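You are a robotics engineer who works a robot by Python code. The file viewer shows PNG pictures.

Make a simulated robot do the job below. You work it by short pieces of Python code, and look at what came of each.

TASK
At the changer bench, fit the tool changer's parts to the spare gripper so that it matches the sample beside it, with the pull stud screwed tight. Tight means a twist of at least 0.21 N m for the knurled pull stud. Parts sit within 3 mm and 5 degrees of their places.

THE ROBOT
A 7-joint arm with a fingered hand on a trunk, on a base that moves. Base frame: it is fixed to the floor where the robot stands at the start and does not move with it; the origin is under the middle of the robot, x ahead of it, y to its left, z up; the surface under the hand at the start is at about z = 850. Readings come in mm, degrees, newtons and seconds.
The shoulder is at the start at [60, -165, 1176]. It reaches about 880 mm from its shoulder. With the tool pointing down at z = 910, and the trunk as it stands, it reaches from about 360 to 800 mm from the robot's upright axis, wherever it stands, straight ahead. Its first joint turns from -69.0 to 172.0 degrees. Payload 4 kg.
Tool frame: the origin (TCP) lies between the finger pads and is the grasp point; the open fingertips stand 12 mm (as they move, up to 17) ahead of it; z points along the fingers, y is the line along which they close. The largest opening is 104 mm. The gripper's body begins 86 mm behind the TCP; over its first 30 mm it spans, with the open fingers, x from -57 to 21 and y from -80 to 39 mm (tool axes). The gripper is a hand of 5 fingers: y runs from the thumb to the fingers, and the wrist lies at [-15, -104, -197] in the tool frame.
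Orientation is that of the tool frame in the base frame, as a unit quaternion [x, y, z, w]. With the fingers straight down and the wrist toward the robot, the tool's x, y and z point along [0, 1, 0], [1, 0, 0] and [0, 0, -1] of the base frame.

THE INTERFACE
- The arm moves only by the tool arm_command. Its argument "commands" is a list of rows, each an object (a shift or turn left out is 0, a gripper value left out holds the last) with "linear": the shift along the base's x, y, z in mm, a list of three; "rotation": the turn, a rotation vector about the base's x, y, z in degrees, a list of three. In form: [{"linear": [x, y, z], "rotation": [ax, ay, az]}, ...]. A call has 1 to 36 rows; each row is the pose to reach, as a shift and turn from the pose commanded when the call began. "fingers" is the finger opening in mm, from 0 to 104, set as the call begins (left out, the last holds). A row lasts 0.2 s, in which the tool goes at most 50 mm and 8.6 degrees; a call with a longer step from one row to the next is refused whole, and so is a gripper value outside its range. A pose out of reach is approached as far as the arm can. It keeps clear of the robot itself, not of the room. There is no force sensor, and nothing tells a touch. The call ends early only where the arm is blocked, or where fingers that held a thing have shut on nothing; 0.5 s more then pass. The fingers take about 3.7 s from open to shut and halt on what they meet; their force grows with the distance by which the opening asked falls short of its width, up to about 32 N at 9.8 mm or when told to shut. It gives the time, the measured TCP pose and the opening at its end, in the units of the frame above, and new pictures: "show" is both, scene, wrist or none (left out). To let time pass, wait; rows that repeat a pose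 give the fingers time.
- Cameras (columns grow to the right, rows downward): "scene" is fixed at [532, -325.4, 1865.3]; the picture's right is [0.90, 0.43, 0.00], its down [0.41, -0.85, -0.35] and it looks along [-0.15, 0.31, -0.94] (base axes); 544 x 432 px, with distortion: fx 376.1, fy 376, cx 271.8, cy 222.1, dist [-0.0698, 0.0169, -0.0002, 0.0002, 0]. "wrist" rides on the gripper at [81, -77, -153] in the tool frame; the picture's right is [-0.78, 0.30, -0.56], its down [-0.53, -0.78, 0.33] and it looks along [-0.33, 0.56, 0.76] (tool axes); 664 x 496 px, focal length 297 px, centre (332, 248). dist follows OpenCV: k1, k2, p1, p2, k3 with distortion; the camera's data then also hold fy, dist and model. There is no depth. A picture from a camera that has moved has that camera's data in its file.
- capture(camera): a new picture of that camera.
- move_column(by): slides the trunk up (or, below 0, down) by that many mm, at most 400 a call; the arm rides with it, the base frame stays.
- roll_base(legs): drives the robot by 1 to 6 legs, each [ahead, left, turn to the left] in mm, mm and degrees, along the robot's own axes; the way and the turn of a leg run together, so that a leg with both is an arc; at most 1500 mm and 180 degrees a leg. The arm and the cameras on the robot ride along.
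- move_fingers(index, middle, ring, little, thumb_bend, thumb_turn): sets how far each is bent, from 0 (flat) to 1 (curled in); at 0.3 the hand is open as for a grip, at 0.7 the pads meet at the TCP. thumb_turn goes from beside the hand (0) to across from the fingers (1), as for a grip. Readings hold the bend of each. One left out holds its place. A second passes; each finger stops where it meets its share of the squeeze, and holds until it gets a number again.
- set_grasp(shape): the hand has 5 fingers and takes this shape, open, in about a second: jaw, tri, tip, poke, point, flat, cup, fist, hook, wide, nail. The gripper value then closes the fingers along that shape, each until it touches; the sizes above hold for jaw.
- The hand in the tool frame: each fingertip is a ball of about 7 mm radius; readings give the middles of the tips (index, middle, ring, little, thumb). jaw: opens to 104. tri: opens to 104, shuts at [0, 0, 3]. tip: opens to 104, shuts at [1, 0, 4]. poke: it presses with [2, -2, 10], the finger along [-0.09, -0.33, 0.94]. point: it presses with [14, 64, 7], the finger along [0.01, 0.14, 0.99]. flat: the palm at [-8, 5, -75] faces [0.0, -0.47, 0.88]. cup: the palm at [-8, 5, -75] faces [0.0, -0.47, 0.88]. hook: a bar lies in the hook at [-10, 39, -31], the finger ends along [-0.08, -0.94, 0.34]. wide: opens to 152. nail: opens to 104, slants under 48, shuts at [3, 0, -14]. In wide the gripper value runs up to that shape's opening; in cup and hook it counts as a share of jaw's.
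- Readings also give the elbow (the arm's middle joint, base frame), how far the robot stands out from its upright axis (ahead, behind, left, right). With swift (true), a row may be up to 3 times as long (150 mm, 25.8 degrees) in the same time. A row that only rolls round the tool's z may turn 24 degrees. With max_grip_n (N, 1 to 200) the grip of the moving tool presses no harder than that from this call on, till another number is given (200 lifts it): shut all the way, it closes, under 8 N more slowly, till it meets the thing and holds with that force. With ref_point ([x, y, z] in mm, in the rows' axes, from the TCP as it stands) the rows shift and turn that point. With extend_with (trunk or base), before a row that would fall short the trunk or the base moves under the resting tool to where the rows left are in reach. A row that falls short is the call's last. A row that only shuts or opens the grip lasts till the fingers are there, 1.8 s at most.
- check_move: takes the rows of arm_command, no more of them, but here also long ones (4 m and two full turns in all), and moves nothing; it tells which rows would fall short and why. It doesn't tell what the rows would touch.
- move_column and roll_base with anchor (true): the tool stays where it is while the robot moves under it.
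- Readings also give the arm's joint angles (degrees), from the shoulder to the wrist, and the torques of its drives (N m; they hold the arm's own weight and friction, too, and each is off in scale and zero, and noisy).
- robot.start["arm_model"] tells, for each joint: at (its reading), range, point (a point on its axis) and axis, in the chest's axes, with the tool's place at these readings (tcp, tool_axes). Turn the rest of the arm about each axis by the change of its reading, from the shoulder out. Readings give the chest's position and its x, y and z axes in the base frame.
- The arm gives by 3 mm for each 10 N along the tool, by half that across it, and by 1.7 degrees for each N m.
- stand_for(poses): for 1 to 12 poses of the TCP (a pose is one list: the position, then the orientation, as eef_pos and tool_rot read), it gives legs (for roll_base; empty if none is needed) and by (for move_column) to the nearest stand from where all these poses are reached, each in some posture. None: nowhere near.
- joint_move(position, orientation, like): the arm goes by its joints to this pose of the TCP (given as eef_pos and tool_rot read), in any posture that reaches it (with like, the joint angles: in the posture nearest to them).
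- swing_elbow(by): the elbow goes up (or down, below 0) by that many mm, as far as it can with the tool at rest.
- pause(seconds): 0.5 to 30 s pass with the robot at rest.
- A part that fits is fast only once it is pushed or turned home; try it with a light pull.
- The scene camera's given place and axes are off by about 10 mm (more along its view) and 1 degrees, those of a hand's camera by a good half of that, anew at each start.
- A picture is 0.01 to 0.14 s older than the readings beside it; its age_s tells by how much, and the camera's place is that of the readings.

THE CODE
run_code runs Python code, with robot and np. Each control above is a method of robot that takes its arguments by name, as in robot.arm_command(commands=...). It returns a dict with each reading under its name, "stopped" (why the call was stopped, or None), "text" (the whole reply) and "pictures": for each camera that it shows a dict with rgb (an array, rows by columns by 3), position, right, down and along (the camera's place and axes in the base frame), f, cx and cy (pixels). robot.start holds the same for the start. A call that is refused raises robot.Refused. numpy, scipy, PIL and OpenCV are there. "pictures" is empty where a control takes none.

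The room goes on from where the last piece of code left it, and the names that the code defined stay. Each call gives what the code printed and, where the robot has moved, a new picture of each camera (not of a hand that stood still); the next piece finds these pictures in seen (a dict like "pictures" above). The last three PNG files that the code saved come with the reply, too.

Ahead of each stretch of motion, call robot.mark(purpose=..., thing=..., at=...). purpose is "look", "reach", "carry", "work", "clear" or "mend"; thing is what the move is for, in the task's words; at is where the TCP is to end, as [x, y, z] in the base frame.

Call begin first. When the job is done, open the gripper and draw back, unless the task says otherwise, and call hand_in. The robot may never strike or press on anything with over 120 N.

Request:
begin()

```text
The code runs in /workdir/runs/start0.
time: 0.0
eef_pos: [481.9, -200.5, 1147.2]
tool_rot: [0.707, 0.707, 0.0, -0.001]
opening: 104.0
shape: jaw
bend: [0.3, 0.3, 0.3, 0.3, 0.3, 0.97]
fingertips: [[6.4, 57.7, 2.8], [-10.6, 59.3, 3.8], [-28.1, 59.8, -0.5], [-42.6, 57.1, -19.3], [0.0, -58.7, 2.4]]
joint angles: [77.3, 55.1, -39.7, 120.9, -110.1, 108.0, -129.6]
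joint torques: [11.82, 2.34, 4.42, -0.69, -0.65, -0.41, -0.28]
elbow: [260.1, -436.9, 1147.5]
trunk travel left (down, up): [-671.0, 239.0]
robot x, y, heading: [-1.2, 1.9, 0.1]
stands out: [558.0, 240.0, 240.0, 520.0]
chest position: [2.9, -3.1, 1176.8]
chest axes: [[1.0, 0.0, -0.0022], [0.0, 1.0, 0.003], [0.0022, -0.003, 1.0]]
at 0 s; pictures: scene, wrist
```

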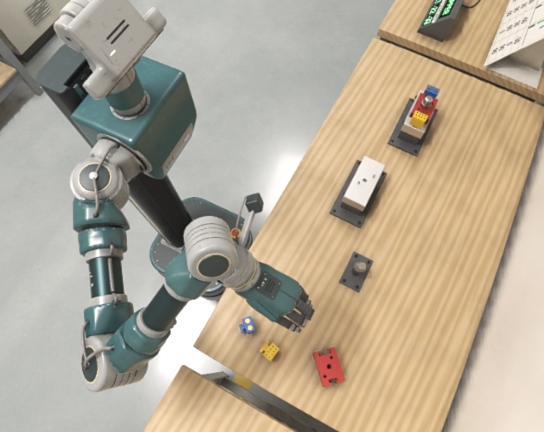

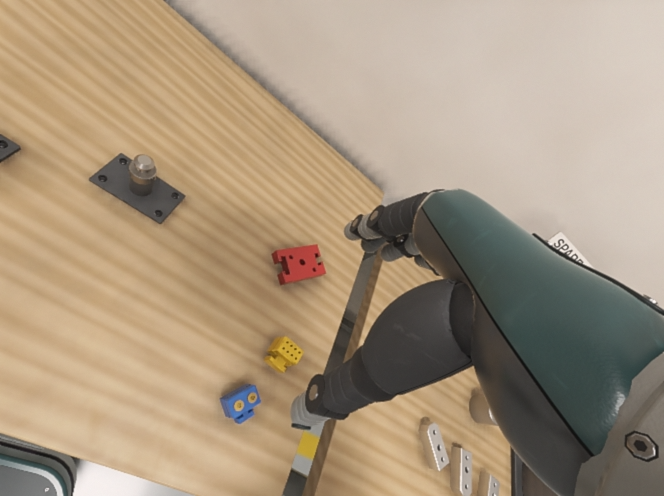

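```python
from PIL import Image
import cv2
print(robot.start.keys())
for k,v in robot.start['pictures'].items():
    print(k,{a:(b if a!='rgb' else b.shape) for a,b in v.items()})
print(robot.start['arm_model'])
P0=robot.start['pictures']
def crop(pic,box,s,name):
    im=Image.fromarray(pic['rgb']).crop(box)
    im=im.resize((im.width*s,im.height*s),Image.BICUBIC); im.save(name); return im
crop(P0['scene'],(320,70,460,240),7,'a.png')
crop(P0['scene'],(225,240,390,400),6,'b.png')
crop(P0['wrist'],(200,225,345,435),6,'c.png')
```

```text
dict_keys(['stopped', 'text', 'time', 'eef_pos', 'tool_rot', 'opening', 'shape', 'bend', 'fingertips', 'joint angles', 'joint torques', 'elbow', 'trunk travel left (down, up)', 'robot x, y, heading', 'stands out', 'chest position', 'chest axes', 'pictures', 'arm_model'])
scene {'position': array([ 532. , -325.4, 1865.3]), 'right': array([0.9014, 0.4329, 0.    ]), 'down': array([ 0.4059, -0.8453, -0.3475]), 'along': array([-0.1504,  0.3132, -0.9377]), 'f': 376.1, 'cx': 271.8, 'cy': 222.1, 'fy': 376.0, 'dist': array([-0.0698,  0.0169, -0.0002,  0.0002,  0.    ]), 'model': 'radial', 'age_s': 0.084, 'rgb': (432, 544, 3)}
wrist {'position': array([ 406.2, -120. , 1300. ]), 'right': array([ 0.2979, -0.776 ,  0.556 ]), 'down': array([-0.7774, -0.5352, -0.3304]), 'along': array([ 0.554 , -0.3338, -0.7627]), 'f': 296.8, 'cx': 332.0, 'cy': 248.0, 'age_s': 0.096, 'rgb': (496, 664, 3)}
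{'at': [77.29, 55.08, -39.69, 120.88, -110.05, 107.98, -129.55], 'range': [[-66.0, 170.0], [-23.0, 147.0], [-147.0, 147.0], [2.0, 144.0], [-164.0, 164.0], [-115.0, 115.0], [-172.0, 172.0]], 'point': [[57.4, -91.4, 0.3], [57.4, -161.4, 0.5], [114.4, -245.1, -11.9], [260.9, -433.0, -28.3], [307.8, -367.9, 38.4], [372.1, -207.7, 170.8], [405.4, -207.9, 127.0]], 'axis': [[0.0, -1.0, 0.003], [-0.2178, -0.0029, -0.976], [0.5586, -0.8204, -0.1222], [-0.4767, -0.4381, 0.7621], [0.2958, 0.7364, 0.6084], [-0.6141, 0.6345, -0.4693], [0.6046, -0.004, -0.7965]], 'slides': [False, False, False, False, False, False, False], 'tcp': [477.3, -193.7, -26.1], 'tool_axes': [[0.0001, 1.0, -0.005], [1.0, 0.0, 0.0035], [0.0035, -0.005, -1.0]]}
at 0 s; pictures: a.png, b.png, c.png
```

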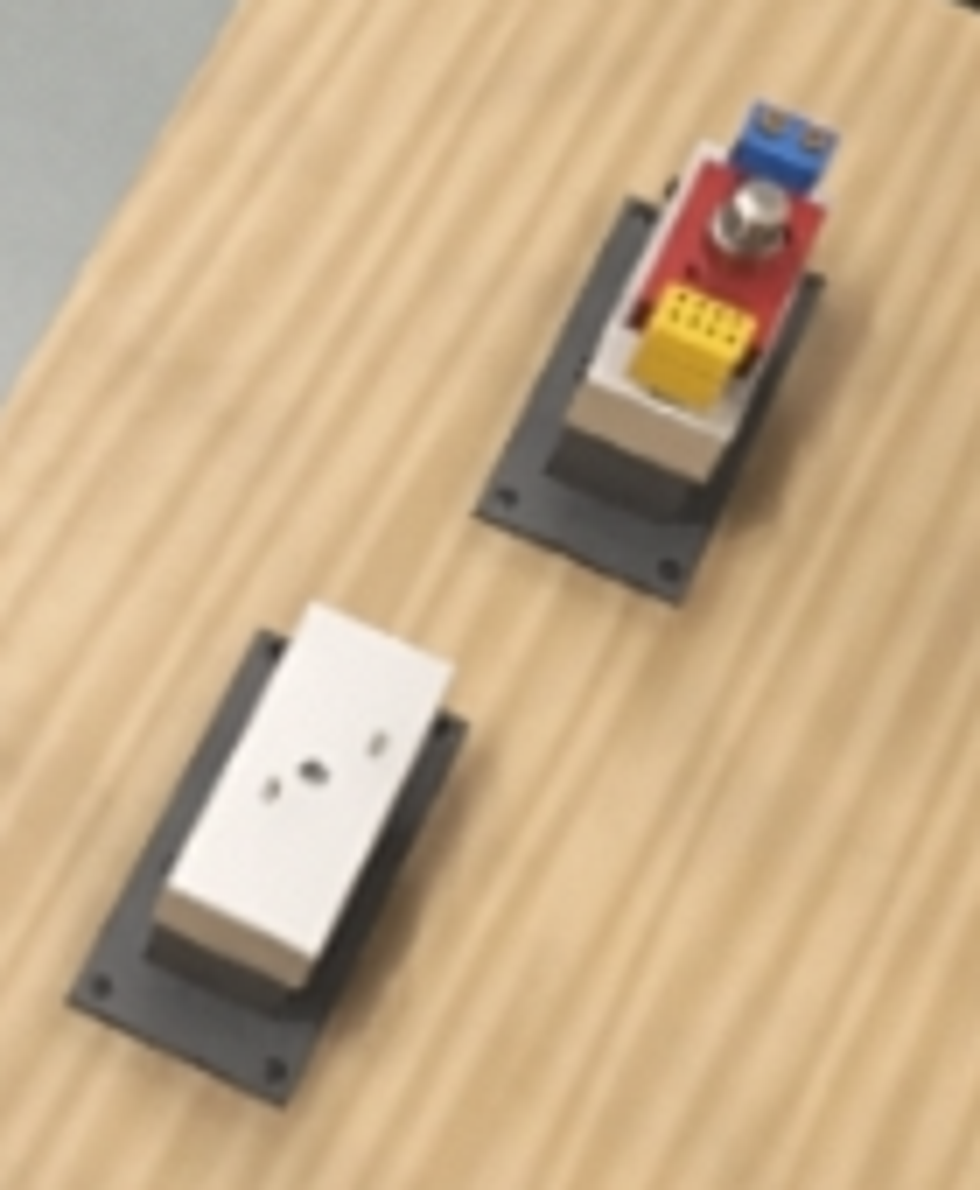

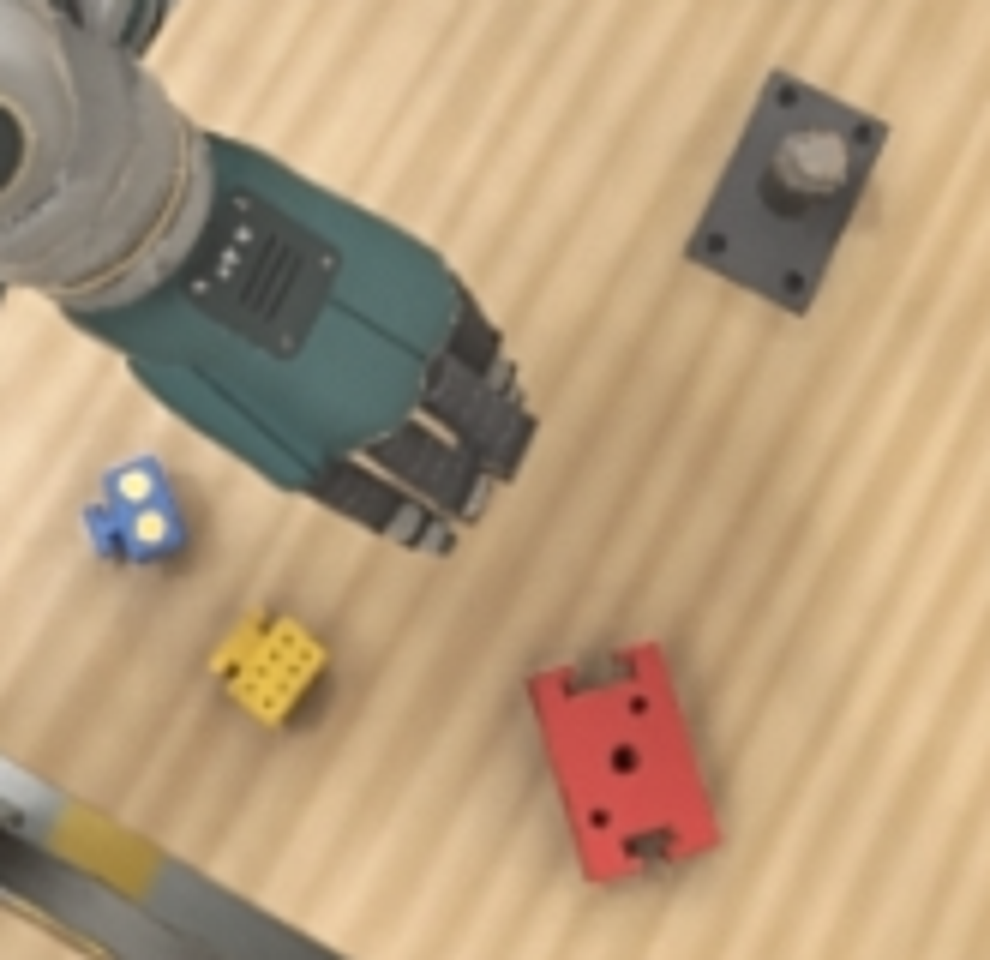

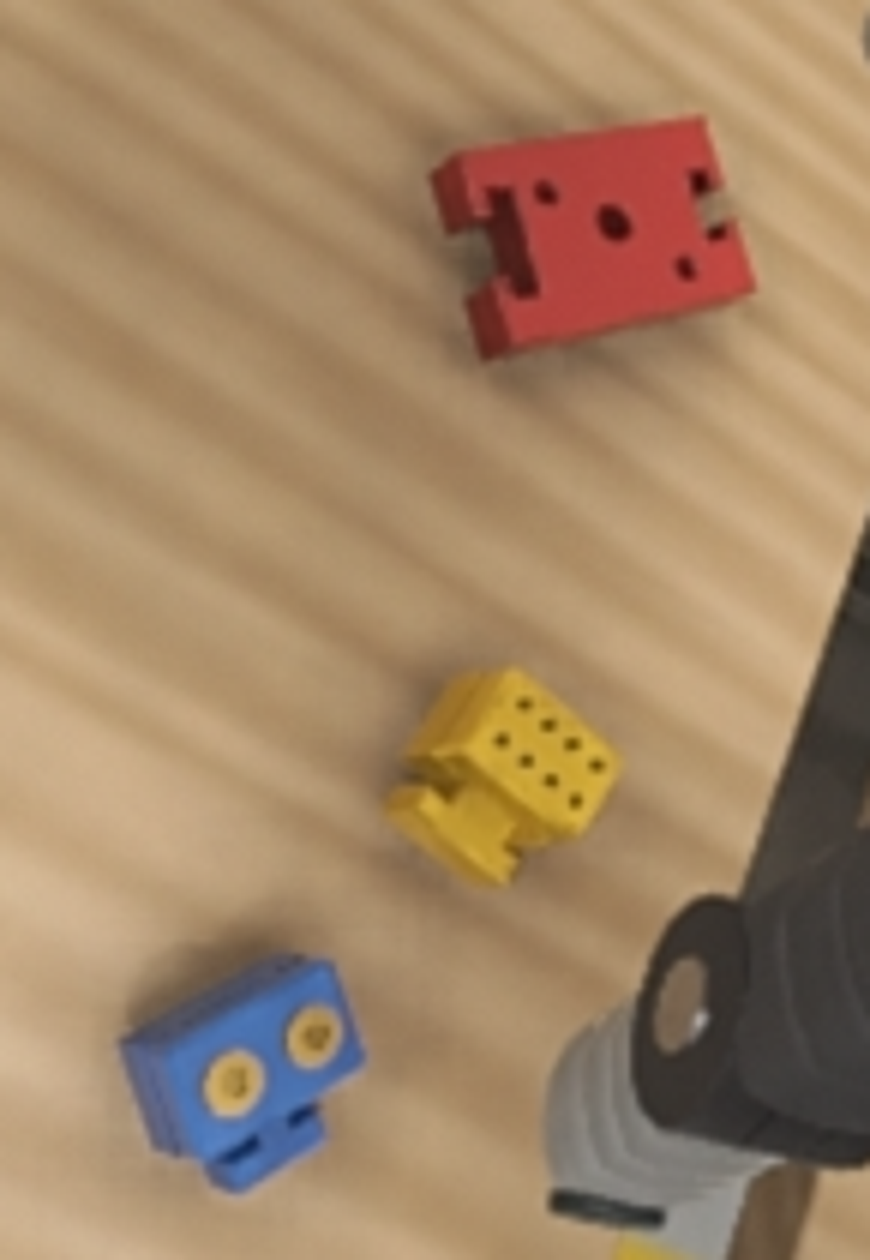

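```python
from scipy.spatial.transform import Rotation as Rot
from scipy.optimize import least_squares
np.set_printoptions(precision=2,suppress=True,linewidth=160)
def ray(pic,uv):
    K=np.array([[pic['f'],0,pic['cx']],[0,pic.get('fy',pic['f']),pic['cy']],[0,0,1.]])
    d=pic.get('dist',None)
    if d is None: d=np.zeros(5)
    p=cv2.undistortPoints(np.array([[uv]],float),K,np.array(d,float))[0,0]
    v=p[0]*pic['right']+p[1]*pic['down']+pic['along']
    return np.array(pic['position'],float),v/np.linalg.norm(v)
def onz(pic,uv,z):
    o,v=ray(pic,uv); return o+v*(z-o[2])/v[2]
def proj(pic,P):
    P=np.atleast_2d(P)-pic['position']
    x=P@pic['right'];y=P@pic['down'];z=P@pic['along']
    x=x/z;y=y/z
    d=pic.get('dist',None)
    if d is not None:
        r2=x*x+y*y;k=1+d[0]*r2+d[1]*r2**2+d[4]*r2**3
        x,y=x*k+2*d[2]*x*y+d[3]*(r2+2*x*x),y*k+d[2]*(r2+2*y*y)+2*d[3]*x*y
    return np.stack([x*pic['f']+pic['cx'],y*pic.get('fy',pic['f'])+pic['cy']],1)
def tri(obs):
    A=np.zeros((3,3));b=np.zeros(3);rs=[]
    for pic,uv in obs:
        o,v=ray(pic,uv);M=np.eye(3)-np.outer(v,v);A+=M;b+=M@o;rs.append((o,M))
    X=np.linalg.solve(A,b)
    return X,[np.linalg.norm(M@(X-o)) for o,M in rs]
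def c2p(box,s,xy): return (box[0]+(xy[0]+.5)/s-.5, box[1]+(xy[1]+.5)/s-.5)
S=P0['scene'];W=P0['wrist']
A_=lambda x,y:c2p((320,70),7,(x,y));B_=lambda x,y:c2p((225,240),6,(x,y));C_=lambda x,y:c2p((200,225),6,(x,y))
for n,a,b in [('plate c',B_(623,759),C_(614,222)),('h1',B_(638,705),C_(546,192)),('h2',B_(599,819),C_(686,267)),('blue1',B_(134,486),C_(235,1082)),('blue2',B_(150,526),C_(315,1038)),('yel',B_(279,670),C_(550,752)),('stud',B_(820,155),(143,162))]:
    print(n,tri([(S,a),(W,b)]))
print('plate',[onz(S,B_(*p),866) for p in [(530,679),(657,641),(722,843),(591,882)]])
print('plateW',[onz(W,C_(*p),866) for p in [(460,152),(705,117),(756,289),(510,345)]])
for z in (900,920,940):
  print('top',z,[onz(S,A_(*p),z) for p in [(316,601),(456,665),(313,955),(168,886),(313,772),(272,792),(377,745)]])
print('base',[onz(S,A_(*p),855) for p in [(260,629),(470,722),(285,1105),(67,998)]])
print('base2',[onz(S,A_(*p),855) for p in [(630,197),(826,280),(679,603),(473,513)]])
crop(P0['wrist'],(80,135,200,235),8,'a.png')
crop(P0['scene'],(395,80,450,140),16,'b.png')
```

```text
plate c (array([ 670.84, -274.41,  844.76]), [np.float64(2.5142432544152), np.float64(2.5142432544152746)])
h1 (array([ 668.08, -251.3 ,  842.97]), [np.float64(2.310765478078568), np.float64(2.3107654780786238)])
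h2 (array([ 670.88, -301.35,  845.61]), [np.float64(2.2108252720175896), np.float64(2.2108252720177037)])
blue1 (array([ 428.35, -266.05,  861.35]), [np.float64(2.860122203813389), np.float64(2.8601222038134124)])
blue2 (array([ 442.23, -278.45,  863.47]), [np.float64(3.0953760338359104), np.float64(3.0953760338359984)])
yel (array([ 519.97, -307.53,  863.94]), [np.float64(1.2630703130035603), np.float64(1.2630703130035854)])
stud (array([644.83,   1.45, 884.23]), [np.float64(6.693887635427723), np.float64(6.693887635427736)])
plate [array([ 618.2 , -264.59,  866.  ]), array([ 660.76, -227.35,  866.  ]), array([ 716.52, -290.34,  866.  ]), array([ 673.34, -327.37,  866.  ])]
plateW [array([ 652.35, -215.61,  866.  ]), array([ 709.39, -278.82,  866.  ]), array([ 667.34, -315.64,  866.  ]), array([ 609.73, -252.37,  866.  ])]
top 900 [array([533.38, 304.7 , 900.  ]), array([597.19, 301.81, 900.  ]), array([589.26, 152.08, 900.  ]), array([525.65, 154.84, 900.  ]), array([560.49, 228.55, 900.  ]), array([548.51, 212.61, 900.  ]), array([580.06, 251.84, 900.  ])]
top 920 [array([533.35, 291.64, 920.  ]), array([595.84, 288.81, 920.  ]), array([588.07, 142.18, 920.  ]), array([525.78, 144.89, 920.  ]), array([559.9 , 217.07, 920.  ]), array([548.17, 201.46, 920.  ]), array([579.07, 239.88, 920.  ])]
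top 940 [array([533.32, 278.59, 940.  ]), array([594.49, 275.82, 940.  ]), array([586.89, 132.29, 940.  ]), array([525.91, 134.94, 940.  ]), array([559.31, 205.59, 940.  ]), array([547.83, 190.31, 940.  ]), array([578.07, 227.92, 940.  ])]
base [array([516.12, 309.95, 855.  ]), array([615.11, 307.13, 855.  ]), array([605.14, 106.95, 855.  ]), array([506.41, 111.72, 855.  ])]
base2 [array([591.97, 608.23, 855.  ]), array([690.74, 604.35, 855.  ]), array([679.97, 404.83, 855.  ]), array([581.45, 407.94, 855.  ])]
at 0 s; pictures: a.png, b.png
```

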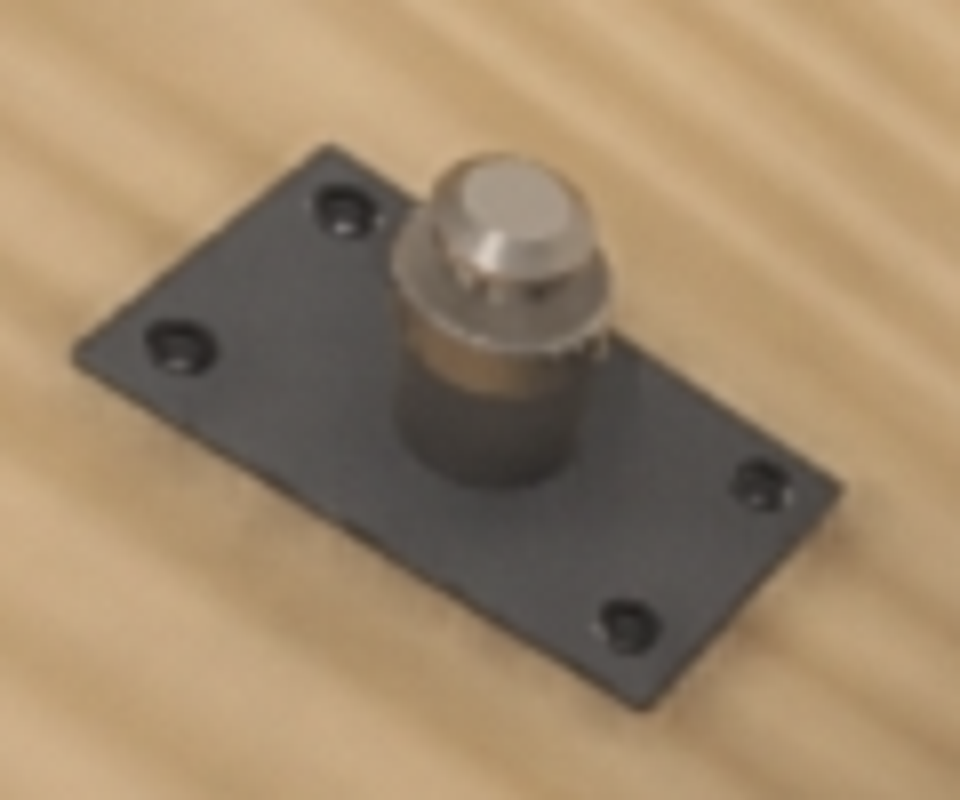

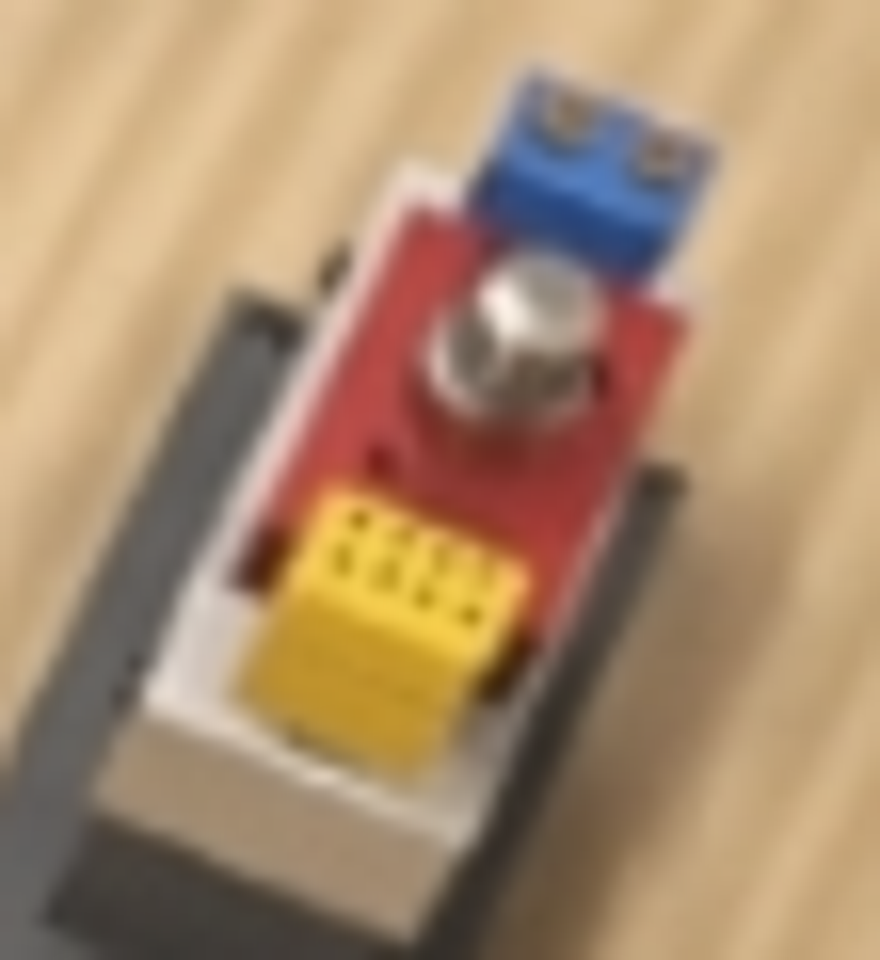

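```python
AM=robot.start['arm_model']
def Rtool(h,tilt=0):
    # heading h of tool y (thumb->fingers); tilt about tool x
    R0=np.array([[0,1,0],[1,0,0],[0,0,-1.]]).T
    return Rot.from_euler('z',h,degrees=True).as_matrix()@R0@Rot.from_euler('x',tilt,degrees=True).as_matrix()
def quat(R): return Rot.from_matrix(R).as_quat().tolist()
def pose(p,h): return list(map(float,p))+quat(Rtool(h))
for name,ps in [('A',[pose([664,-272,868],-139)]),('A2',[pose([664,-272,868],-139),pose([560,217,940],-2.5)]),('B',[pose([664,-272,868],41),pose([560,217,940],177.5)]),('B2',[pose([560,217,940],177.5)]),('C',[pose([664,-272,868],-49),pose([560,217,940],87.5)])]:
    try:
        r=robot.stand_for(poses=ps);print(name,r['text'])
    except Exception as e: print(name,e)
pts=np.array(AM['point']);axs=np.array(AM['axis']);q0=np.array(AM['at']);rng=np.array(AM['range'])
axs/=np.linalg.norm(axs,axis=1)[:,None]
def fk(q,all=False):
    R=np.eye(3);t=np.zeros(3);J=[]
    for i in range(7):
        J.append((R@pts[i]+t,R@axs[i]))
        Ri=Rot.from_rotvec(axs[i]*np.radians(q[i]-q0[i])).as_matrix()
        t=R@(pts[i]-Ri@pts[i])+t;R=R@Ri
    p=R@np.array(AM['tcp'])+t;Rt=R@np.array(AM['tool_axes']).T
    return (p,Rt,J) if all else (p,Rt)
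print(fk(q0))
print([np.linalg.norm(pts[i+1]-pts[i]) for i in range(6)],np.linalg.norm(pts[3]-pts[1]),np.linalg.norm(pts[5]-pts[3]))
print('edge',[onz(S,p,850) for p in [(194,344),(300,165),(373,38)]])
print([m for m in dir(robot) if not m.startswith('_')])
```

```text
A legs: [[150.0, 0.0, 0.0]]
by: -100.0
A2 legs: [[150.0, 0.0, 0.0]]
by: 0.0
B legs: [[150.0, 150.0, 0.0]]
by: 0.0
B2 legs: [[150.0, 150.0, 0.0]]
by: 0.0
C legs: [[75.0, 0.0, 0.0]]
by: 0.0
(array([ 477.3, -193.7,  -26.1]), array([[ 0.  ,  1.  ,  0.  ],
       [ 1.  ,  0.  , -0.01],
       [-0.01,  0.  , -1.  ]]))
[np.float64(70.00028571370262), np.float64(102.02181139344664), np.float64(238.82550115094492), np.float64(104.33843970464581), np.float64(217.55066076663616), np.float64(55.02154123613767)] 340.5998385202201 320.57189521229094
edge [array([ 333.24, -377.78,  850.  ]), array([366.26, 218.87, 850.  ]), array([391.53, 810.36, 850.  ])]
['Refused', 'start']
at 0 s; pictures: scene, wrist
```

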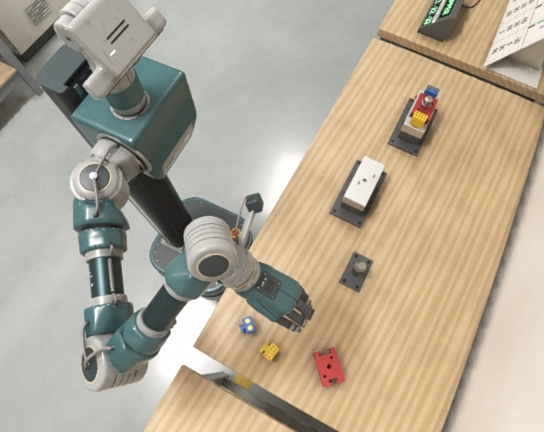

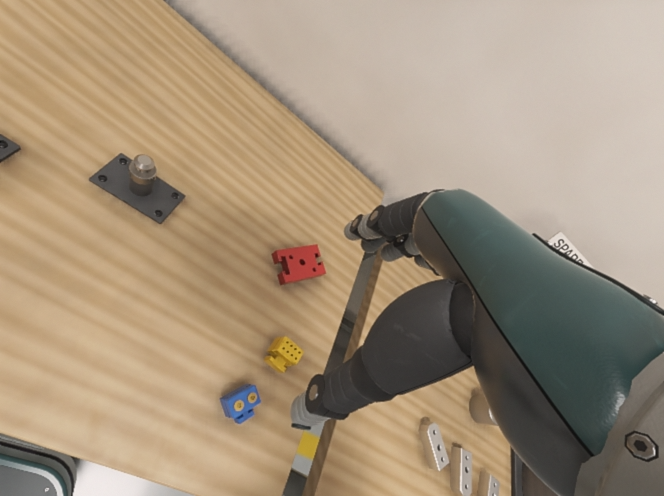

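```python
import time
def rodr(a,t):
    K=np.array([[0,-a[2],a[1]],[a[2],0,-a[0]],[-a[1],a[0],0]]);return np.eye(3)+np.sin(t)*K+(1-np.cos(t))*K@K
TCP0=np.array(AM['tcp']);TA0=Rot.from_matrix(np.array(AM['tool_axes']).T).as_matrix()
def fk(q):
    R=np.eye(3);t=np.zeros(3);Pp=np.zeros((7,3));Aa=np.zeros((7,3))
    for i in range(7):
        Pp[i]=R@pts[i]+t;Aa[i]=R@axs[i]
        Ri=rodr(axs[i],np.radians(q[i]-q0[i]))
        t=R@(pts[i]-Ri@pts[i])+t;R=R@Ri
    p=R@TCP0+t
    J=np.vstack([np.cross(Aa,p-Pp).T,Aa.T])
    return p,R@TA0,J,Pp
mid=rng.mean(1);half=(rng[:,1]-rng[:,0])/2
def ik(p,R,q,it=40,ns=0.15):
    q=np.array(q,float)
    for k in range(it):
        pc,Rc,J,_=fk(q)
        e=np.r_[(p-pc)/300,Rot.from_matrix(R@Rc.T).as_rotvec()]
        J=J.copy();J[:3]/=300
        Ji=J.T@np.linalg.inv(J@J.T+1e-3*np.eye(6))
        u=(q-mid)/half
        g=-u**7*ns if k<it-8 else np.zeros(7)
        dq=Ji@e+(np.eye(7)-Ji@J)@g
        dq*=min(1,0.3/np.abs(dq).max())
        q=np.clip(q+np.degrees(dq),rng[:,0],rng[:,1])
    pc,Rc,J,Pp=fk(q)
    return q,np.linalg.norm(p-pc),np.degrees(np.linalg.norm(Rot.from_matrix(R@Rc.T).as_rotvec())),Pp
def Rz(h): return Rot.from_euler('z',h,degrees=True).as_matrix()
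def hrange(P,base):
    bx,by,bh,bz=base
    p=Rz(-bh)@(np.array(P,float)-[bx+3,by-3,bz])
    q,e,a,_=ik(p,Rtool(30-bh),q0,80)
    if e>2: return None
    out=[]
    for sg in(-1,1):
        qq=q.copy();h=30
        while abs(h)<300:
            q2,e,a,_=ik(p,Rtool(h+sg*10-bh),qq,25)
            if e>2 or a>1 or q2[3]<15: break
            qq=q2;h+=sg*10
        out.append((h,np.round(qq).astype(int).tolist()))
    return out
t=time.time()
for base in [(0,0,0,1176),(95,0,0,1176),(95,0,0,1300),(150,0,0,1176),(150,0,0,1300),(95,200,0,1250),(95,350,0,1250),(95,-100,40,1250),(95,100,40,1250)]:
    print(base)
    for n,P in [('plate',(664,-272,868)),('grip',(560,217,940)),('yel',(515,-305,880)),('blue',(435,-272,880))]:
        print('   ',n,hrange(P,base))
print(time.time()-t)
crop(S,(130,170,290,330),6,'a.png')
```

```text
(0, 0, 0, 1176)
    plate None
    grip [(-40, [95, -21, -105, 56, -110, 95, -63]), (60, [93, 5, -101, 77, -95, 44, -164])]
    yel None
    blue [(-300, [71, 84, -87, 111, -72, 46, 135]), (30, [38, 87, -56, 122, -107, 39, -171])]
(95, 0, 0, 1176)
    plate None
    grip [(-50, [101, -22, -109, 72, -95, 101, -39]), (70, [98, 8, -105, 95, -98, 40, -157])]
    yel None
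    blue [(10, [33, 103, -65, 143, -146, 38, -118]), (100, [-40, 145, -18, 115, -161, -43, -151])]
(95, 0, 0, 1300)
    plate None
    grip [(-50, [80, -23, -110, 64, -115, 100, -39]), (70, [89, 3, -118, 89, -110, 27, -149])]
    yel [(-300, [50, 79, -84, 99, -64, 34, 115]), (30, [61, 83, -101, 110, -118, 18, -169])]
    blue [(30, [13, 89, -62, 124, -154, 19, -137]), (40, [18, 89, -65, 121, -125, 15, -172])]
(150, 0, 0, 1176)
    plate None
    grip [(-50, [105, -23, -108, 81, -90, 101, -30]), (80, [100, 8, -107, 103, -95, 37, -161])]
    yel [(-300, [62, 97, -84, 119, -66, 43, 125]), (110, [-46, 147, -17, 104, -164, -54, -156])]
    blue [(30, [27, 114, -69, 144, -139, 15, -143]), (110, [-38, 147, -23, 122, -164, -42, -161])]
(150, 0, 0, 1300)
    plate [(-300, [58, 64, -87, 84, -65, 38, 118]), (30, [85, 64, -127, 96, -113, 13, -160])]
    grip [(-40, [82, -21, -112, 79, -116, 100, -35]), (80, [93, 2, -122, 96, -111, 22, -150])]
    yel [(20, [18, 89, -65, 121, -157, 21, -127]), (30, [21, 89, -67, 118, -132, 15, -158])]
    blue [(30, [86, 98, -140, 130, -164, 18, -133]), (40, [55, 95, -109, 127, -148, 11, -154])]
(95, 200, 0, 1250)
    plate None
    grip [(-280, [82, 41, -100, 107, -90, 41, 163]), (60, [92, 39, -113, 114, -115, 35, -153])]
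    yel None
    blue None
(95, 350, 0, 1250)
    plate None
    grip [(-300, [72, 65, -90, 115, -96, 43, 168]), (50, [83, 65, -104, 119, -108, 37, -171])]
    yel None
    blue None
(95, -100, 40, 1250)
    plate [(-300, [35, 104, -84, 99, -17, 18, 93]), (140, [-65, 129, -22, 72, -162, -69, -167])]
    grip [(-260, [86, 43, -104, 95, -86, 37, 168]), (90, [92, 43, -112, 99, -98, 32, -169])]
    yel [(0, [98, 141, -136, 138, -163, 48, -114]), (130, [-35, 123, -49, 106, -164, -47, -172])]
    blue [(30, [85, 147, -139, 142, -157, 24, -144]), (120, [-18, 120, -63, 123, -163, -31, -172])]
(95, 100, 40, 1250)
    plate None
    grip [(-270, [66, 79, -86, 120, -97, 39, 169]), (80, [65, 80, -86, 124, -110, 39, -171])]
    yel None
    blue None
4.725964069366455
at 0 s; pictures: a.png
```

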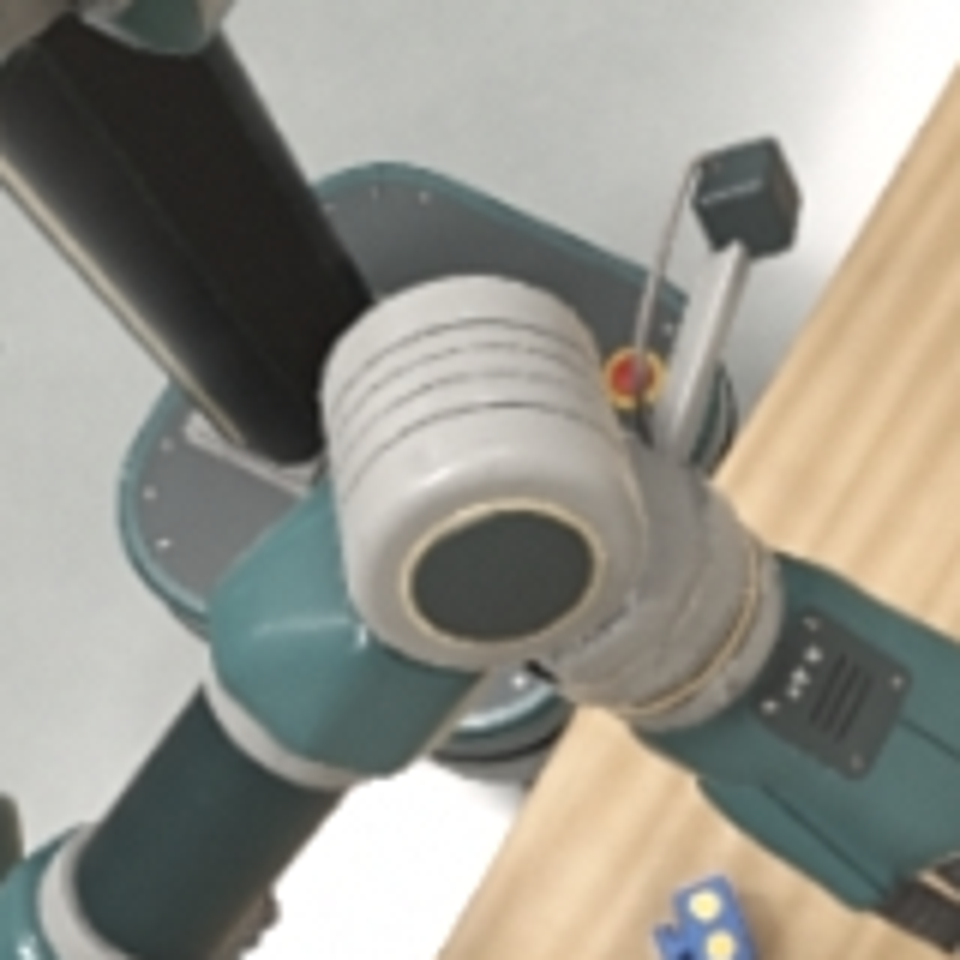

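```python
def tochest(P,base):
    bx,by,bh,bz=base
    return Rz(-bh)@(np.array(P,float)-[bx+3,by-3,bz])
def margin(q):
    m=np.minimum(q-rng[:,0],rng[:,1]-q); m[3]=min(q[3]-20,144-q[3]); return m.min()
def follow(q,P1,h1,P2,h2,base,n=6):
    mm=99
    for s in np.linspace(0,1,n+1)[1:]:
        P=np.array(P1)*(1-s)+np.array(P2)*s;h=h1*(1-s)+h2*s
        q,e,a,Pp=ik(tochest(P,base),Rtool(h-base[2]),q,22)
        mm=min(mm,margin(q)-(e+a*5 if (e>1 or a>.5) else 0))
    return q,mm,margin(q)-(e+a*5 if (e>1 or a>.5) else 0)
seq=[((664,-272,868),-139),((560,217,940),-2.5),((515,-305,880),-12),((558,163,960),-92.5),((435,-272,880),-128),((562,271,960),-92.5),((640,0,890),0),((560,217,960),40),((560,217,960),-140)]
def evalb(base,verbose=False):
    q=q0.copy();P=Rz(base[2])@TCP0+[base[0]+3,base[1]-3,base[3]];h=base[2];out=[]
    for P2,h2 in seq:
        q,mm,me=follow(q,P,h,P2,h2,base);P,h=P2,h2;out.append(round(me))
        if verbose: print(P,h,np.round(q),round(mm))
    return out
res=[]
for bx,bh in [(95,0),(65,15),(45,30),(150,0)]:
    for by in (0,75,150):
        for bz in (1176,1280):
            b=(bx,by,bh,bz);o=evalb(b);print(b,o,min(o))
```

```text
(95, 0, 0, 1176) [11, 14, 12, 2, 13, -253, 32, 28, -152] -253
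(95, 0, 0, 1280) [17, 13, 3, 1, 19, -313, 21, 27, -108] -313
(95, 75, 0, 1176) [12, 26, 20, 13, 9, -50, 31, 33, 5] -50
(95, 75, 0, 1280) [18, 24, 8, 14, 18, -67, 17, 28, 5] -67
(95, 150, 0, 1176) [13, 26, 30, 16, 7, 8, 29, 25, 11] 7
(95, 150, 0, 1280) [15, 27, 20, 16, 20, 8, 16, 27, 14] 8
(65, 0, 15, 1176) [11, 32, 12, 11, 7, -35, 31, 38, 1] -35
(65, 0, 15, 1280) [18, 30, -9, 12, 19, -86, 18, 29, 4] -86
(65, 75, 15, 1176) [11, 32, 21, 13, 4, 8, 28, 28, 9] 4
(65, 75, 15, 1280) [19, 30, 3, 15, 21, 11, 15, 26, 12] 3
(65, 150, 15, 1176) [12, 22, 31, 13, 8, 12, 27, 21, 12] 8
(65, 150, 15, 1280) [17, 24, 16, 14, 25, 15, 15, 25, 15] 14
(45, 0, 30, 1176) [9, 30, 13, 10, 6, 5, 27, 32, 6] 5
(45, 0, 30, 1280) [20, 32, -10, 13, 24, 9, 16, 26, 11] -10
(45, 75, 30, 1176) [10, 25, 17, 11, 14, 10, 25, 23, 10] 10
(45, 75, 30, 1280) [21, 27, 11, 13, 30, 13, 14, 24, 15] 11
(45, 150, 30, 1176) [11, 16, 18, 8, 24, 11, 25, 16, 11] 8
(45, 150, 30, 1280) [18, 19, 22, 12, 37, 14, 14, 21, 16] 12
(150, 0, 0, 1176) [13, 12, 3, 3, 10, -198, 25, 27, -44] -198
(150, 0, 0, 1280) [18, 11, -47, 2, 18, -222, 17, 26, -67] -222
(150, 75, 0, 1176) [12, 23, 12, 14, 6, -27, 20, 23, 10] -27
(150, 75, 0, 1280) [19, 21, -9, 14, 18, -35, 12, 23, 10] -35
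(150, 150, 0, 1176) [12, 17, 23, 18, 5, 9, 18, 15, 17] 5
(150, 150, 0, 1280) [20, 23, 10, 17, 20, 9, 10, 19, 19] 9
at 0 s; pictures: none, as the robot has not moved
```

```python
print('edge',[onz(W,p,850) for p in [(0,433),(75,458),(195,495)]])
for b in [(85,175,0,1176),(85,175,0,1250),(85,200,0,1250),(75,190,0,1250)]: print(b,evalb(b))
VIEWS=[]
def keep(r,name):
    global last
    last=r
    if 'wrist' in r['pictures']:
        VIEWS.append(dict(name=name,pic=r['pictures']['wrist'],p=np.array(r['eef_pos'],float),R=Rot.from_quat(r['tool_rot']).as_matrix(),r={k:v for k,v in r.items() if k!='pictures'}))
        print('view',len(VIEWS)-1,name)
keep(robot.start,'start')
robot.mark(purpose='reach',thing='red changer plate',at=[664,-272,868])
r=robot.roll_base(legs=[[80,180,0]]);print(r['text'])
r=robot.capture(camera='wrist');print(r.keys(),r['text'])
```

```text
edge [array([331.57, -63.24, 850.  ]), array([ 328.86, -132.34,  850.  ]), array([ 326.07, -266.37,  850.  ])]
(85, 175, 0, 1176) [13, 25, 27, 15, 8, 12, 32, 25, 11]
(85, 175, 0, 1250) [9, 28, 36, 16, 18, 12, 22, 27, 14]
(85, 200, 0, 1250) [0, 25, 32, 15, 19, 15, 23, 25, 14]
(75, 190, 0, 1250) [-13, 28, 34, 15, 18, 14, 23, 28, 13]
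view 0 start
time: 2.0
eef_pos: [562.5, -20.5, 1147.4]
tool_rot: [0.707, 0.707, 0.0, -0.001]
opening: 104.0
shape: jaw
bend: [0.3, 0.3, 0.3, 0.3, 0.3, 0.97]
fingertips: [[6.4, 57.7, 2.8], [-10.6, 59.3, 3.8], [-28.1, 59.8, -0.5], [-42.6, 57.1, -19.3], [0.0, -58.7, 2.4]]
joint angles: [77.3, 55.0, -39.7, 120.8, -110.0, 108.0, -129.5]
joint torques: [11.66, 2.42, 4.78, -0.6, -0.57, -0.5, -0.33]
elbow: [347.8, -256.0, 1145.9]
trunk travel left (down, up): [-671.0, 239.0]
robot x, y, heading: [80.8, 179.4, 0.3]
stands out: [559.0, 240.0, 240.0, 519.0]
chest position: [82.4, 176.2, 1177.2]
chest axes: [[1.0, 0.0011, -0.0025], [-0.0011, 1.0, 0.0026], [0.0025, -0.0026, 1.0]]
dict_keys(['stopped', 'text', 'taken', 'pictures']) taken
at 2 s; pictures: scene, wrist
```

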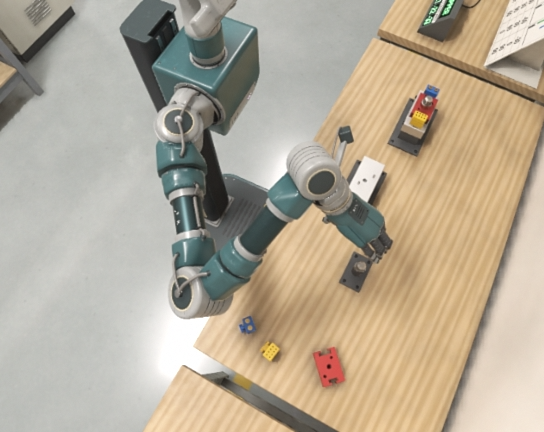

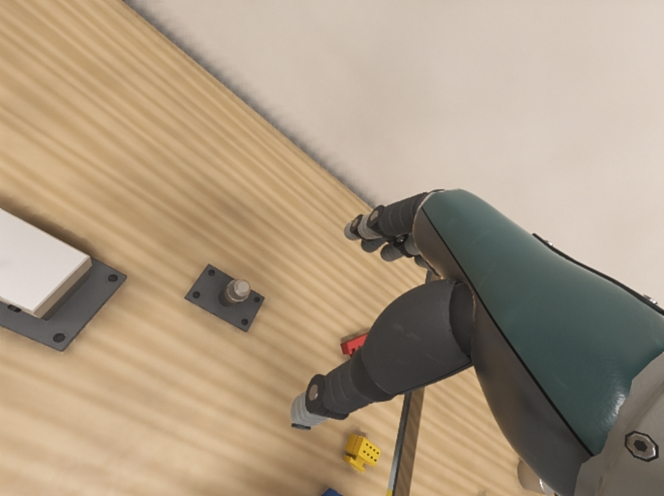

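```python
def addview(pic,r,name):
    VIEWS.append(dict(name=name,pic=pic,p=np.array(r['eef_pos'],float),R=Rot.from_quat(r['tool_rot']).as_matrix(),r={k:v for k,v in r.items() if k!='pictures'}))
    print('view',len(VIEWS)-1,name)
addview(r['pictures']['wrist'],dict(eef_pos=[562.5,-20.5,1147.4],tool_rot=[0.707,0.707,0,-0.001]),'after roll')
for v in VIEWS:
    c=v['pic'];print(v['R'].T@(c['position']-v['p']),np.round(v['R'].T@np.stack([c['right'],c['down'],c['along']],1),4).tolist())
print(robot.start['tool_rot'],robot.start['eef_pos'])
CMD=dict(p=np.array([562.5,-20.5,1147.4]),R=Rtool(0.0))
def heading(R): return np.degrees(np.arctan2(R[1,1],R[0,1]))
def mkrows(poses):
    return [dict(linear=(p-CMD['p']).tolist(),rotation=Rot.from_matrix(R@CMD['R'].T).as_rotvec(degrees=True).tolist()) for p,R in poses]
def seg(p1,R1,p2,R2,v=35,w=7.5,n=None,ease=False):
    rv=Rot.from_matrix(R2@R1.T).as_rotvec(degrees=True);p1=np.array(p1,float);p2=np.array(p2,float)
    if n is None: n=int(max(1,np.ceil(np.linalg.norm(p2-p1)/v),np.ceil(np.linalg.norm(rv)/w)))
    ss=np.arange(1,n+1)/n
    if ease and n>2:
        wts=np.r_[.35,.7,np.ones(n-2),.7,.35];ss=np.cumsum(wts)/wts.sum()
    return [(p1+(p2-p1)*s,Rot.from_rotvec(rv*s,degrees=True).as_matrix()@R1) for s in ss]
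def path(wps,v=35,w=7.5,ease=False):
    p,R=CMD['p'],CMD['R'];out=[]
    for wp in wps:
        p2,R2=np.array(wp[0],float),wp[1]
        if np.isscalar(R2): R2=Rtool(R2)
        out+=seg(p,R,p2,R2,wp[2] if len(wp)>2 else v,w,ease=ease);p,R=p2,R2
    return out
def brief(r):
    R=Rot.from_quat(r['tool_rot']).as_matrix()
    print('t',r['time'],'stop',r['stopped'],'pos',np.array(r['eef_pos']),'h %.2f'%heading(R),'z',np.round(R[:,2],4).tolist(),'open',r['opening'],'\n cmd',CMD['p'],'q',np.array(r['joint angles']),'\n tq',np.array(r['joint torques']),'elbow',np.array(r['elbow']),'chest',np.array(r['chest position']),'\n tips',np.array(r['fingertips']).tolist(),'bend',np.array(r['bend']))
def go(poses,name=None,**kw):
    global last
    if name: kw.setdefault('show','wrist')
    r=robot.arm_command(commands=mkrows(poses),**kw)
    CMD['p'],CMD['R']=poses[-1][0].copy(),poses[-1][1].copy()
    if r['stopped']: print('STOPPED',r['text'])
    last=r;brief(r)
    if 'wrist' in r['pictures']: addview(r['pictures']['wrist'],r,name)
    return r
ps=path([((655,-265,960),-139),((664,-272,868),-139)])
print(len(ps));print(robot.check_move(commands=mkrows(ps))['text'])
```

```text
view 1 after roll
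[  80.72  -75.92 -152.58] [[-0.7752, -0.5357, -0.3349], [0.2971, -0.7769, 0.5551], [-0.5575, 0.3307, 0.7614]]
[  79.52  -77.32 -152.38] [[-0.7759, -0.535, -0.3343], [0.2964, -0.7769, 0.5554], [-0.5568, 0.3318, 0.7614]]
[0.707, 0.707, 0.0, -0.001] [481.9, -200.5, 1147.2]
22
every row is in reach
fingertips at the last pose, as now bent (base frame): [[623.0, -314.0, 865.0], [611.0, -302.0, 864.0], [600.0, -289.0, 868.0], [592.0, -277.0, 887.0], [707.0, -233.0, 866.0]]
at 2 s; pictures: scene, wrist
```

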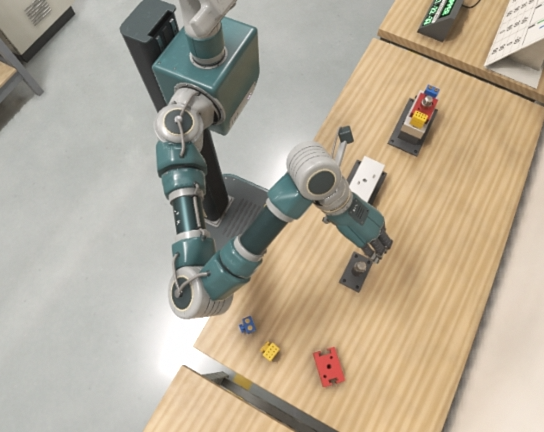

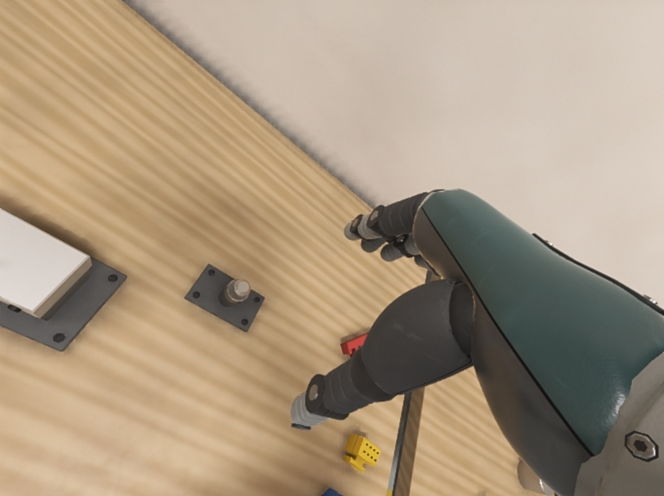

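```python
robot.mark(purpose='reach',thing='red changer plate',at=[664,-272,868])
r=robot.set_grasp(shape='tri');brief(r)
ps=path([((655,-265,955),-139)],ease=True)
k=12
r=go(ps[:k],'way1')
r=go(ps[k:],'pre plate',fingers=84)
Image.fromarray(VIEWS[2]['pic']['rgb']).resize((1328,992),Image.BICUBIC).save('a.png')
Image.fromarray(VIEWS[3]['pic']['rgb']).resize((1328,992),Image.BICUBIC).save('b.png')
for v in VIEWS:
    c=v['pic'];print(v['R'].T@(c['position']-v['p']),np.round(v['R'].T@np.stack([c['right'],c['down'],c['along']],1),4).tolist())
```

```text
t 2.9 stop None pos [ 562.7  -21.2 1147.5] h 0.00 z [-0.0014, 0.0014, -1.0] open 102.4 
 cmd [ 562.5  -20.5 1147.4] q [  77.3   55.1  -39.7  120.9 -110.   108.  -129.5] 
 tq [12.54  1.78  4.49 -1.02 -0.68 -0.43 -0.29] elbow [ 343.6 -258.8 1146.5] chest [  82.1  176.2 1177.2] 
 tips [[7.7, 58.4, 3.0], [-9.3, 58.8, 3.7], [-24.4, -7.5, -52.2], [-36.9, -8.9, -56.9], [0.0, -59.8, 1.7]] bend [0.31 0.3  0.93 0.93 0.3  0.97]
t 6.5 stop None pos [ 615.8 -162.5 1036.9] h -80.48 z [0.0017, 0.0042, -1.0] open 102.3 
 cmd [ 616.01 -161.95 1036.09] q [ 102.    57.8  -95.6  101.5 -115.6  112.3  -63.3] 
 tq [13.7  -1.17  5.68 -0.64 -0.66  0.49 -0.26] elbow [ 333.9 -267.4 1215.5] chest [  82.4  175.8 1177.7] 
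 tips [[7.7, 58.4, 3.0], [-9.3, 58.8, 3.7], [-24.7, -7.7, -55.1], [-36.3, -8.5, -61.1], [0.0, -59.8, 1.7]] bend [0.31 0.3  0.95 0.96 0.3  0.97]
view 2 way1
t 8.9 stop None pos [ 653.2 -264.5  956. ] h -138.77 z [-0.0036, 0.0017, -1.0] open 82.6 
 cmd [ 655. -265.  955.] q [  97.6   42.2 -112.3   51.5  -96.   110.8  -36.4] 
 tq [18.1  -0.66  3.4  -1.75 -0.56  0.62 -0.3 ] elbow [ 401.9 -200.1 1204. ] chest [  84.   174.9 1175.9] 
 tips [[8.9, 50.2, 4.3], [-8.5, 48.1, 3.7], [-24.9, -6.9, -55.9], [-37.0, -8.1, -62.1], [0.2, -49.7, 3.2]] bend [0.38 0.38 0.95 0.96 0.39 0.98]
view 3 pre plate
[  80.72  -75.92 -152.58] [[-0.7752, -0.5357, -0.3349], [0.2971, -0.7769, 0.5551], [-0.5575, 0.3307, 0.7614]]
[  79.52  -77.32 -152.38] [[-0.7759, -0.535, -0.3343], [0.2964, -0.7769, 0.5554], [-0.5568, 0.3318, 0.7614]]
[  79.05  -77.43 -152.92] [[-0.7766, -0.534, -0.3345], [0.2946, -0.7769, 0.5563], [-0.5569, 0.3335, 0.7607]]
[  81.04  -75.71 -150.92] [[-0.7769, -0.5335, -0.3341], [0.2961, -0.7782, 0.5539], [-0.5555, 0.3314, 0.7626]]
at 9 s; pictures: scene, wrist, a.png, b.png
```

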